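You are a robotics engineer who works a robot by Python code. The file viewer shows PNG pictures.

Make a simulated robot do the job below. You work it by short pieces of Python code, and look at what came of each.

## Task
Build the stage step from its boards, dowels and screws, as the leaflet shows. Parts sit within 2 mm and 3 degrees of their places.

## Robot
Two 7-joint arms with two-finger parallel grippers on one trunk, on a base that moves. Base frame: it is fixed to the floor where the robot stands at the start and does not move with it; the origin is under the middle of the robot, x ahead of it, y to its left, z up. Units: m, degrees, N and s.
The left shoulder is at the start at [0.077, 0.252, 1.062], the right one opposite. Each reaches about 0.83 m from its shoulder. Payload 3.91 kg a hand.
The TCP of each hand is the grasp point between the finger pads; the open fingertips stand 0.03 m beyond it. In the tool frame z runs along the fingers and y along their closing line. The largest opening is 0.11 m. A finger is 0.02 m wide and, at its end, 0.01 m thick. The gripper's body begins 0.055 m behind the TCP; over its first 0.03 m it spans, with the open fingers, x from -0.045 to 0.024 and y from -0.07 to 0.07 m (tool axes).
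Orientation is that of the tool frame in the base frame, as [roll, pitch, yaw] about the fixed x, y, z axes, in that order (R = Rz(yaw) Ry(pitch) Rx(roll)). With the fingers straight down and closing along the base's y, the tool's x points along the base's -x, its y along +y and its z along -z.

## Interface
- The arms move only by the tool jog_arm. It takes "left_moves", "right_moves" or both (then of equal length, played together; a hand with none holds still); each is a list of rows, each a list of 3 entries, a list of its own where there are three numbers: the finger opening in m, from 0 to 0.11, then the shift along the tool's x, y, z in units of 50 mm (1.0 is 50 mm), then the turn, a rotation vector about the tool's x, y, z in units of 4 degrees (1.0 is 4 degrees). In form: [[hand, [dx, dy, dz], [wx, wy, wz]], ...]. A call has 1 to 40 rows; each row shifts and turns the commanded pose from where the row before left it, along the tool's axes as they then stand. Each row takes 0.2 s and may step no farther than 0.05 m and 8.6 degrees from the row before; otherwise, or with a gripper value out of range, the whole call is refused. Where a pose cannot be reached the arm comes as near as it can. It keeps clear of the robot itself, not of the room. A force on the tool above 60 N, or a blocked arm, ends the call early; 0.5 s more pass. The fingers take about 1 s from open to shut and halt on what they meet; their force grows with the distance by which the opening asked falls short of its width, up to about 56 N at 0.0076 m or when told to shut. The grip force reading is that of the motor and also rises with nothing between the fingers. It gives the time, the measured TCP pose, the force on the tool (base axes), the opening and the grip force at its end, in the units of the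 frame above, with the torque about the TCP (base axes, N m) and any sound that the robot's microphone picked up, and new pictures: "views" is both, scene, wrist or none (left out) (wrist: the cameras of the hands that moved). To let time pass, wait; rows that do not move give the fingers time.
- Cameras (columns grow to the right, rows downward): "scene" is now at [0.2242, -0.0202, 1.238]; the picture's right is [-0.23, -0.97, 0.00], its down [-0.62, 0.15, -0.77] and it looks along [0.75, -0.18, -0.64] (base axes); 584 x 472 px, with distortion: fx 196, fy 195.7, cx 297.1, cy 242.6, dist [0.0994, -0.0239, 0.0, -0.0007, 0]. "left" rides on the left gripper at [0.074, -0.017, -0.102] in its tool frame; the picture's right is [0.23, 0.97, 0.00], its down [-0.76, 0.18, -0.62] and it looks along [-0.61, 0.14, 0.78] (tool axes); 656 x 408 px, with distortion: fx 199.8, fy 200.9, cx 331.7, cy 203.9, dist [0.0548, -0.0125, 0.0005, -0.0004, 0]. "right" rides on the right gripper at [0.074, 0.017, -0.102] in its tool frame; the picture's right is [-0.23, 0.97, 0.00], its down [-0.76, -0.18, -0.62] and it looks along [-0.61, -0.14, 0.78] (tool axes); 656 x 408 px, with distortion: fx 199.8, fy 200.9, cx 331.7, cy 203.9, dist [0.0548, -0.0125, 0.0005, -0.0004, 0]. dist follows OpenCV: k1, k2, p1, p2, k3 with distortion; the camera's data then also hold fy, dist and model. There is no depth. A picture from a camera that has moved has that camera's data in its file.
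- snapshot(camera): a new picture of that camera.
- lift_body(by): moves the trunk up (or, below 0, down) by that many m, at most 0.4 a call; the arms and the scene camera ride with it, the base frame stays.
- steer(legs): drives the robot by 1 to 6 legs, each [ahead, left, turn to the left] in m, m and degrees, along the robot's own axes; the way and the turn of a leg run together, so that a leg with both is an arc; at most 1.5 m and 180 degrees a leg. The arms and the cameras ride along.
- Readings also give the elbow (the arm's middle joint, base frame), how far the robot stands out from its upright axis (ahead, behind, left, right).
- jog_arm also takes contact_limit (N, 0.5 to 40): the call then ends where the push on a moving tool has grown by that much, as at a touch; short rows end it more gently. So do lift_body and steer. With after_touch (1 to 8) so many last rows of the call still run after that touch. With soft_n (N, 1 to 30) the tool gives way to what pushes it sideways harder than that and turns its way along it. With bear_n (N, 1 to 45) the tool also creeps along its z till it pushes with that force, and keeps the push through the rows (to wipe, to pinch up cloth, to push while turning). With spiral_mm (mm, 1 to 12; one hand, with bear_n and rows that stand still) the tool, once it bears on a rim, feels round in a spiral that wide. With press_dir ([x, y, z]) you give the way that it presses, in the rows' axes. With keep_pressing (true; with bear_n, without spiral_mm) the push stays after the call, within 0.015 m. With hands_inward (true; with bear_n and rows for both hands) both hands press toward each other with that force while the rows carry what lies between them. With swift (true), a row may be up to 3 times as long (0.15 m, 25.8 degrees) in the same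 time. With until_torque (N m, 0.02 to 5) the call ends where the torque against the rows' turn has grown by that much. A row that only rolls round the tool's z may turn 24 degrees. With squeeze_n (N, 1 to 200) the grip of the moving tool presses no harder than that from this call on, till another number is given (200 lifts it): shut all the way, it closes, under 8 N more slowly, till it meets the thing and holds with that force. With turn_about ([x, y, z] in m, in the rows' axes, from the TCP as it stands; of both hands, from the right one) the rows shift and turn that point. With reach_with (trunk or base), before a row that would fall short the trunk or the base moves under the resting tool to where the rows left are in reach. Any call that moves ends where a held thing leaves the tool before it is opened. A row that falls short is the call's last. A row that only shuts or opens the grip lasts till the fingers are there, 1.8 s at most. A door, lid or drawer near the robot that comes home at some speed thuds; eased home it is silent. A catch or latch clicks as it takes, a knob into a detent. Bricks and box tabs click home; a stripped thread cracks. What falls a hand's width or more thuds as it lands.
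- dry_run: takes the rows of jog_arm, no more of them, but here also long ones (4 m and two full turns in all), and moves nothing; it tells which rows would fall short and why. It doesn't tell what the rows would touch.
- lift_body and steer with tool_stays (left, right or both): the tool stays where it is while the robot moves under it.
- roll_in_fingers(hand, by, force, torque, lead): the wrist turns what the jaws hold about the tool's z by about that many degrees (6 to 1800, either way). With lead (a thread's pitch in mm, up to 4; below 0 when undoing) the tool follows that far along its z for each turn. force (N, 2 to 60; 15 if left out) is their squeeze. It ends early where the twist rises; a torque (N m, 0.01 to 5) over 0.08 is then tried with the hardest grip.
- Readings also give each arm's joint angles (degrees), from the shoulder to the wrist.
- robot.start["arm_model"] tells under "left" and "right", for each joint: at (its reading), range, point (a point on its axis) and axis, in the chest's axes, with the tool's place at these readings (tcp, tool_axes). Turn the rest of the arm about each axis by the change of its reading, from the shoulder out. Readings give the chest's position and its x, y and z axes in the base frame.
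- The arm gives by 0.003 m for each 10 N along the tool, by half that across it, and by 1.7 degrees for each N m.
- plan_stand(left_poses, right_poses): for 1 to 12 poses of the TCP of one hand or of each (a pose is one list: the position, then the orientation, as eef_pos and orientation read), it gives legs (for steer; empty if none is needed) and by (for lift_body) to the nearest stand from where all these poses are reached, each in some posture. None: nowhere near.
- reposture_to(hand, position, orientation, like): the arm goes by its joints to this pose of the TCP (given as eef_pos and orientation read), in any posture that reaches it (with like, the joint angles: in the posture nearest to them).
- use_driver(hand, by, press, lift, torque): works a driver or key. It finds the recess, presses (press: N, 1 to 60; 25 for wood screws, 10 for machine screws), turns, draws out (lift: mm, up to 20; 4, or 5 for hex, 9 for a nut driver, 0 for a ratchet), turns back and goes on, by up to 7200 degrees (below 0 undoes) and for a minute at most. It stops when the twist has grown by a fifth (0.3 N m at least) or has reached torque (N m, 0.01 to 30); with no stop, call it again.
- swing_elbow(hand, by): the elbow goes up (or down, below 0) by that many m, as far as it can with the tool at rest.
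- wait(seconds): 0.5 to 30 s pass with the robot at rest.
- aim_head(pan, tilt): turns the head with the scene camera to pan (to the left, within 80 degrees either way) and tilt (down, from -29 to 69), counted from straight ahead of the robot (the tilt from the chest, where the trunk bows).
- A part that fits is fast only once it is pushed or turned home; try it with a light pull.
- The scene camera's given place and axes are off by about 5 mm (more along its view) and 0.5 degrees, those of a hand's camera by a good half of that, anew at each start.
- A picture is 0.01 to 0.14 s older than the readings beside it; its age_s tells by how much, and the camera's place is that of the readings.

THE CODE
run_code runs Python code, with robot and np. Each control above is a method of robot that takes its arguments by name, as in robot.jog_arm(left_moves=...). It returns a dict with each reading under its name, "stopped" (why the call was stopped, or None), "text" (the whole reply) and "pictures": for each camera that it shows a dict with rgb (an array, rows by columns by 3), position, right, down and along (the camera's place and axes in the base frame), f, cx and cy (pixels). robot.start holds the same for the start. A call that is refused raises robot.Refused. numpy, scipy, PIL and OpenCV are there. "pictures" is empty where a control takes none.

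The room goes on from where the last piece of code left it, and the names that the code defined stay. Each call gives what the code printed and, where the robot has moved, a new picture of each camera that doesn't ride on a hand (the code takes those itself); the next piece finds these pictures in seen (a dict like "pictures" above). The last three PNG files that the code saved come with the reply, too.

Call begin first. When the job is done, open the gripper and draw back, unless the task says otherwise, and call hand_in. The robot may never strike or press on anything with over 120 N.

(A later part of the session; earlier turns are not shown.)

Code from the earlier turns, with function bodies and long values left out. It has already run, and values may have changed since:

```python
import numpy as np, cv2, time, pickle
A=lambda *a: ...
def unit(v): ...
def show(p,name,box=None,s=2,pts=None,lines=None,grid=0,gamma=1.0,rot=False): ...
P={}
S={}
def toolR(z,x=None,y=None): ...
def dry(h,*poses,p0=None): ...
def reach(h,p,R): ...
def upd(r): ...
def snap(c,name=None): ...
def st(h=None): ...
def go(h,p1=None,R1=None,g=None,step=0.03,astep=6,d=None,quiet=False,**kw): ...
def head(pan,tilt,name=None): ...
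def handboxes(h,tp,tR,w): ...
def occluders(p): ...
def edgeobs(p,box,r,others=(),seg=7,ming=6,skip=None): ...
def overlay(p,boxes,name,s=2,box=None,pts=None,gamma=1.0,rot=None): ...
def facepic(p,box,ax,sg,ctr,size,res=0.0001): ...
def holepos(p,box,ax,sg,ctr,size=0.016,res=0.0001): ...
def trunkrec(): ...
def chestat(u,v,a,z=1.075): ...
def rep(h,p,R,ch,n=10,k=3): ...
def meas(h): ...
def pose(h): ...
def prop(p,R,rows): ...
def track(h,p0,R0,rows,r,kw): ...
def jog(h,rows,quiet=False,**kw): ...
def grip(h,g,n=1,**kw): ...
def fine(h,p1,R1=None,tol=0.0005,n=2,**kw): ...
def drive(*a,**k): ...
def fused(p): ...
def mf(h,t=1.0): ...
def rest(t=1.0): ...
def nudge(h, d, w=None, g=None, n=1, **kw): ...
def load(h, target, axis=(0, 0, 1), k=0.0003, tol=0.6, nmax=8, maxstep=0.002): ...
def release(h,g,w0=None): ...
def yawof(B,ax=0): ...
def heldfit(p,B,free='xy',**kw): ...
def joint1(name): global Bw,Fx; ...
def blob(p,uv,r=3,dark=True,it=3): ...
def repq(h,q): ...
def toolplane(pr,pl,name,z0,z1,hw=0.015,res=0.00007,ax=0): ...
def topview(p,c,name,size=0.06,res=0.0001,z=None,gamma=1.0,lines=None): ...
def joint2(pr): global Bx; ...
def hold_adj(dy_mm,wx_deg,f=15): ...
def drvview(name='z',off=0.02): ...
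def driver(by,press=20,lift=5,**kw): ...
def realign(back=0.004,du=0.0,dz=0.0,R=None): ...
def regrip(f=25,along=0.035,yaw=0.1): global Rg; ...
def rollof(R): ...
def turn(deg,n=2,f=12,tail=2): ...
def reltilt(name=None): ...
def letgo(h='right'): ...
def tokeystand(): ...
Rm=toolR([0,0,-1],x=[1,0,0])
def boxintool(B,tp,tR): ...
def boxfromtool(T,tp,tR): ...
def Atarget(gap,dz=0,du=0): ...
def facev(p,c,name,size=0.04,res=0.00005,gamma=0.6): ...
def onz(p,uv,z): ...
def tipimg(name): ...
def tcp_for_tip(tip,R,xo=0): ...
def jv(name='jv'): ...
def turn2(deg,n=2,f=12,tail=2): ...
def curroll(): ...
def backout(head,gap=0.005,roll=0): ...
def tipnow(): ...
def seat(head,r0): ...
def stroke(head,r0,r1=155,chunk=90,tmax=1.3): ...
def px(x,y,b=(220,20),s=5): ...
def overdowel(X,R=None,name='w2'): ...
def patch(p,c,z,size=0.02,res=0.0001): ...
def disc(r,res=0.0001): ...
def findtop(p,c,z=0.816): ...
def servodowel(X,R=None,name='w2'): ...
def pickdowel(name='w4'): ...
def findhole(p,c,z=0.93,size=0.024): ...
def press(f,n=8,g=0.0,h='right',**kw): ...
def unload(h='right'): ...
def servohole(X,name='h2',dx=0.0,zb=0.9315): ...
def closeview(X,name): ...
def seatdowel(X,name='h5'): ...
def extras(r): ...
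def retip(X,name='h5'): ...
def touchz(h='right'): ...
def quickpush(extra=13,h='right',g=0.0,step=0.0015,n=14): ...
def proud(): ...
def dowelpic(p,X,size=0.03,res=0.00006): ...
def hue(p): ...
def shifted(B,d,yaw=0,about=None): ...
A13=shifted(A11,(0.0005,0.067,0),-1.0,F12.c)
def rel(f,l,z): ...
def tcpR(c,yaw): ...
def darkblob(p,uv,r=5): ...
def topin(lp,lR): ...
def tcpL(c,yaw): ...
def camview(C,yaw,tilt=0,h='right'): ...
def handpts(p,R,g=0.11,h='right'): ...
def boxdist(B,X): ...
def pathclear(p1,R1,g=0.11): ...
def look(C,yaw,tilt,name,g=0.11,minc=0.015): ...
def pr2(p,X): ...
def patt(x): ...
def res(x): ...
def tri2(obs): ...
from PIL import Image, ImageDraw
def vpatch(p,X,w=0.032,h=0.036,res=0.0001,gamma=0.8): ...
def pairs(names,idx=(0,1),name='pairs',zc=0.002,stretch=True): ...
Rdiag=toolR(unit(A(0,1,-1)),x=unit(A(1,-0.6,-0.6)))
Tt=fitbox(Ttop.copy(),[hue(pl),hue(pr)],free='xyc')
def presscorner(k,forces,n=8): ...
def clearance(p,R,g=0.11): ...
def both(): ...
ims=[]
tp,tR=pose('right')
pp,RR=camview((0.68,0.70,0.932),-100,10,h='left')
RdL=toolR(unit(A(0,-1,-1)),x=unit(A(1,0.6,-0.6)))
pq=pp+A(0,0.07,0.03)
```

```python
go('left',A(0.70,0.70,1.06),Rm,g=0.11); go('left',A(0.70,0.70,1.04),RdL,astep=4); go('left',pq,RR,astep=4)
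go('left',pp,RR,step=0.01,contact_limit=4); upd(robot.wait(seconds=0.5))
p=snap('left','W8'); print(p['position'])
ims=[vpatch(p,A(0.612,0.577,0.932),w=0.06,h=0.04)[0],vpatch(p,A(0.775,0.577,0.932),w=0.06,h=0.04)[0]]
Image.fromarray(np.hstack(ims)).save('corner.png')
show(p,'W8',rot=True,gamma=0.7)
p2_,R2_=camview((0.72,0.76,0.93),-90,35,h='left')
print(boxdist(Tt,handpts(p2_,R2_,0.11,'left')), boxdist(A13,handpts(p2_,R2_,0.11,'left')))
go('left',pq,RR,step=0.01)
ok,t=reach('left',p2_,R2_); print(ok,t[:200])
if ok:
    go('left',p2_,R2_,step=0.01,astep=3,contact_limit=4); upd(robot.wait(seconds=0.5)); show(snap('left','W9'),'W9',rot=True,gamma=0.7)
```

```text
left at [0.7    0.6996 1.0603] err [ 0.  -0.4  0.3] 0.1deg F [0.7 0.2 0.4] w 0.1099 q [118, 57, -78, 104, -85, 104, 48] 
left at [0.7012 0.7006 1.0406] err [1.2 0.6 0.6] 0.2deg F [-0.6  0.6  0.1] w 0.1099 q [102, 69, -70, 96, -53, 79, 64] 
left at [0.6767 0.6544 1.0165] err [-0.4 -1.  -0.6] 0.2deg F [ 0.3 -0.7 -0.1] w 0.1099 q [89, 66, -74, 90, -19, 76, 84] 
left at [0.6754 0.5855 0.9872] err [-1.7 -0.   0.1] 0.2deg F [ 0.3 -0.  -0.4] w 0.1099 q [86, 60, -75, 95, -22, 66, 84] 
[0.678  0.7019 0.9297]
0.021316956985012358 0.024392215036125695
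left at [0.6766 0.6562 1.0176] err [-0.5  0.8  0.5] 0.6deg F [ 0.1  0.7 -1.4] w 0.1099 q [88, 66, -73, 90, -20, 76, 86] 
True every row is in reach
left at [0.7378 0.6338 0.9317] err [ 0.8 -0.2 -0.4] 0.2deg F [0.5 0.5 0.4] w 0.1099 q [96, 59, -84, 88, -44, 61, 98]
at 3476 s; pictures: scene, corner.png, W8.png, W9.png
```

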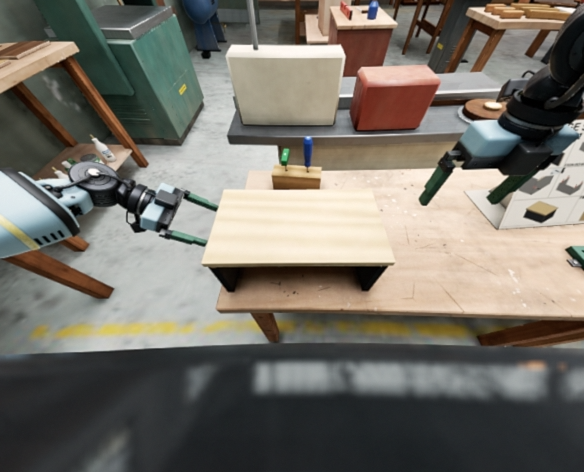

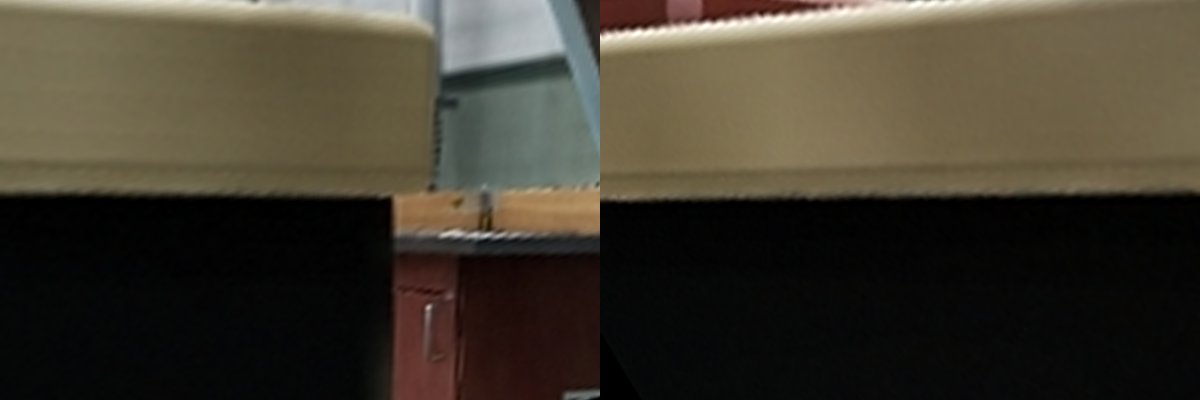

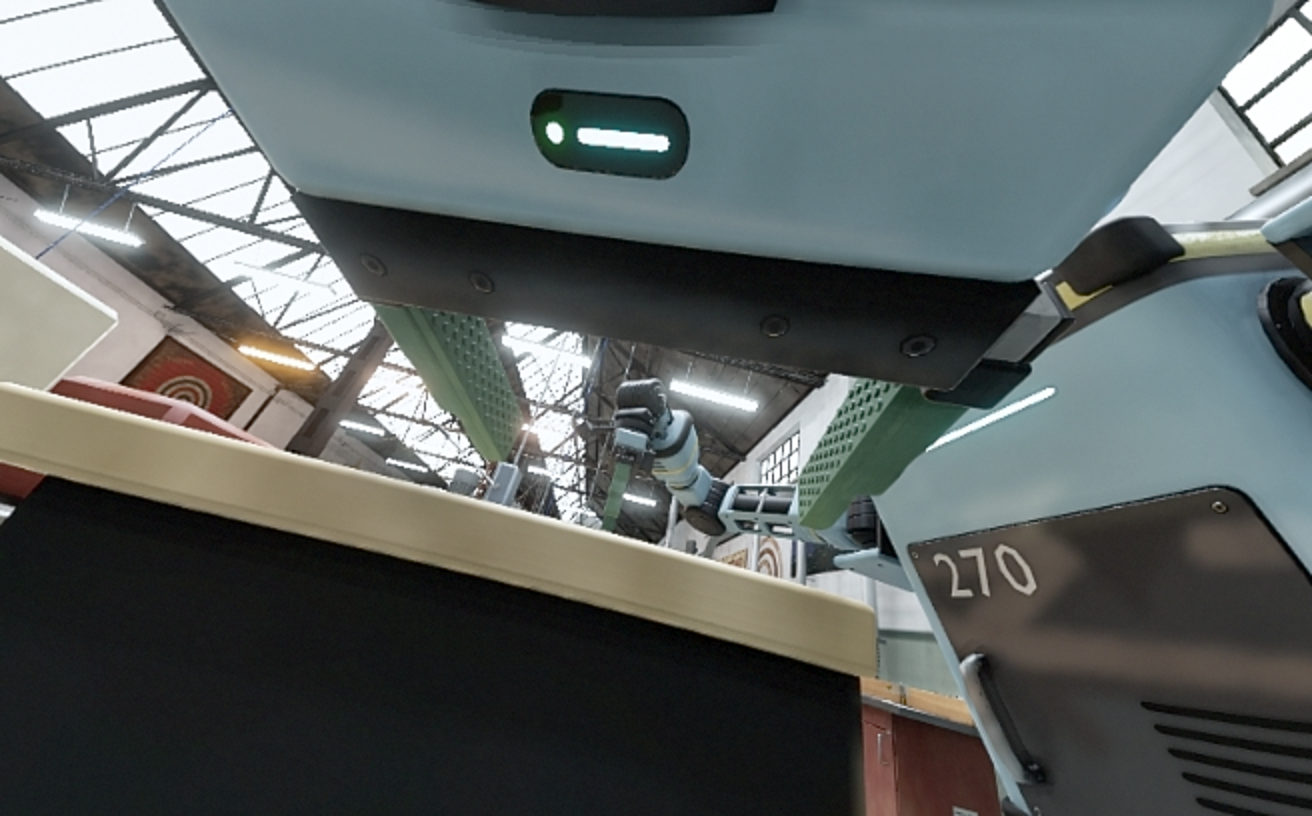

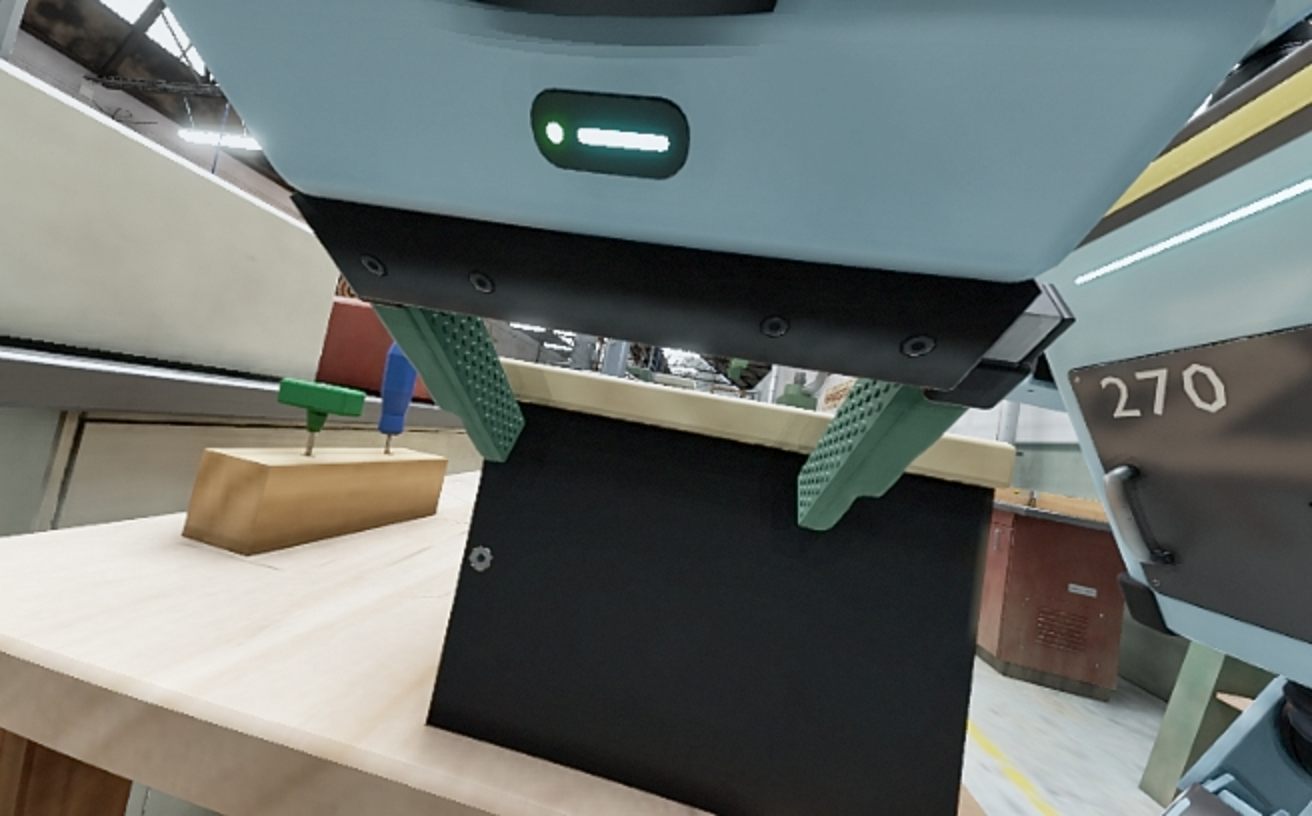

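```python
tp,tR=pose('left')
go('left',tp+A(-0.02,0.07,0.03),tR,step=0.015)
go('left',A(0.70,0.72,1.05),RdL,astep=4); go('left',A(0.68,0.70,1.08),Rm,astep=4,g=0.11)
drive(-0.05,0.25,0)
upd(robot.wait(seconds=2)); st('left'); st('right')
head(0,35)
ps=snap('scene','end'); show(ps,'end',s=2)
print(S.get('stops so far'))
```

```text
left at [0.7189 0.7043 0.9614] err [ 1.1  0.5 -0.3] 0.1deg F [-0.2 -0.2 -0.8] w 0.1099 q [97, 67, -81, 87, -41, 70, 95] 
left at [0.7006 0.719  1.0505] err [ 0.6 -1.   0.5] 0.4deg F [-0.3  0.1 -1. ] w 0.1099 q [106, 70, -74, 94, -51, 81, 62] 
left at [0.679  0.6993 1.0806] err [-1.  -0.7  0.6] 0.5deg F [0.5 0.  0.6] w 0.1099 q [120, 58, -77, 108, -82, 106, 50] 
drive None [-0.051   0.2453  0.3   ] {'stops so far': '1, the hardest at 113 N'}
left p [0.4129 0.5605 1.0801] x [ 1.    -0.002 -0.005] z [-0.005 -0.007 -1.   ] F [ 0.1  0.6 -0.2] T [-0.01 -0.   -0.03] w 0.1099 gf 0.1 q [120, 59, -77, 108, -82, 106, 50] elb [0.2  0.77 1.19]
right p [ 0.4094 -0.0581  1.0795] x [ 1.    -0.01   0.005] z [ 0.005 -0.005 -1.   ] F [-0.4 -0.3  0.1] T [-0.02  0.04 -0.05] w 0.1102 gf 0.1 q [118, 58, -75, 109, -82, 106, 53] elb [ 0.21 -0.27  1.18]
1, the hardest at 113 N
at 3490 s; pictures: scene, end.png
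```

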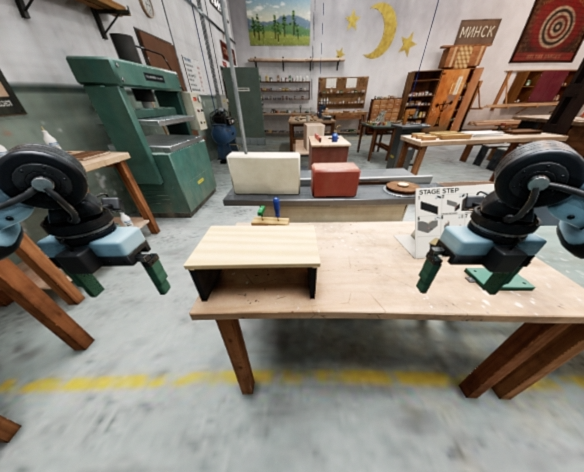

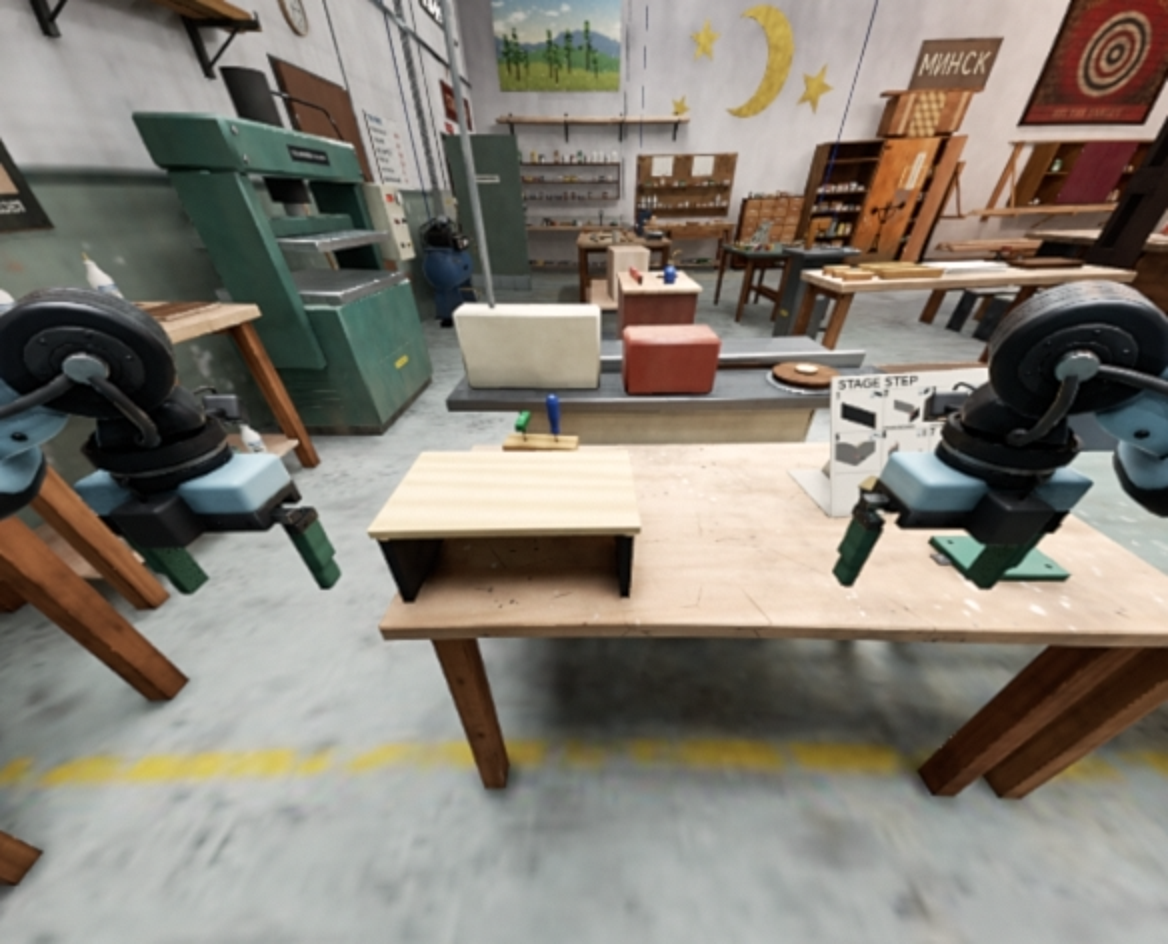

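Request:
hand_in()

```text
Handed in.
```

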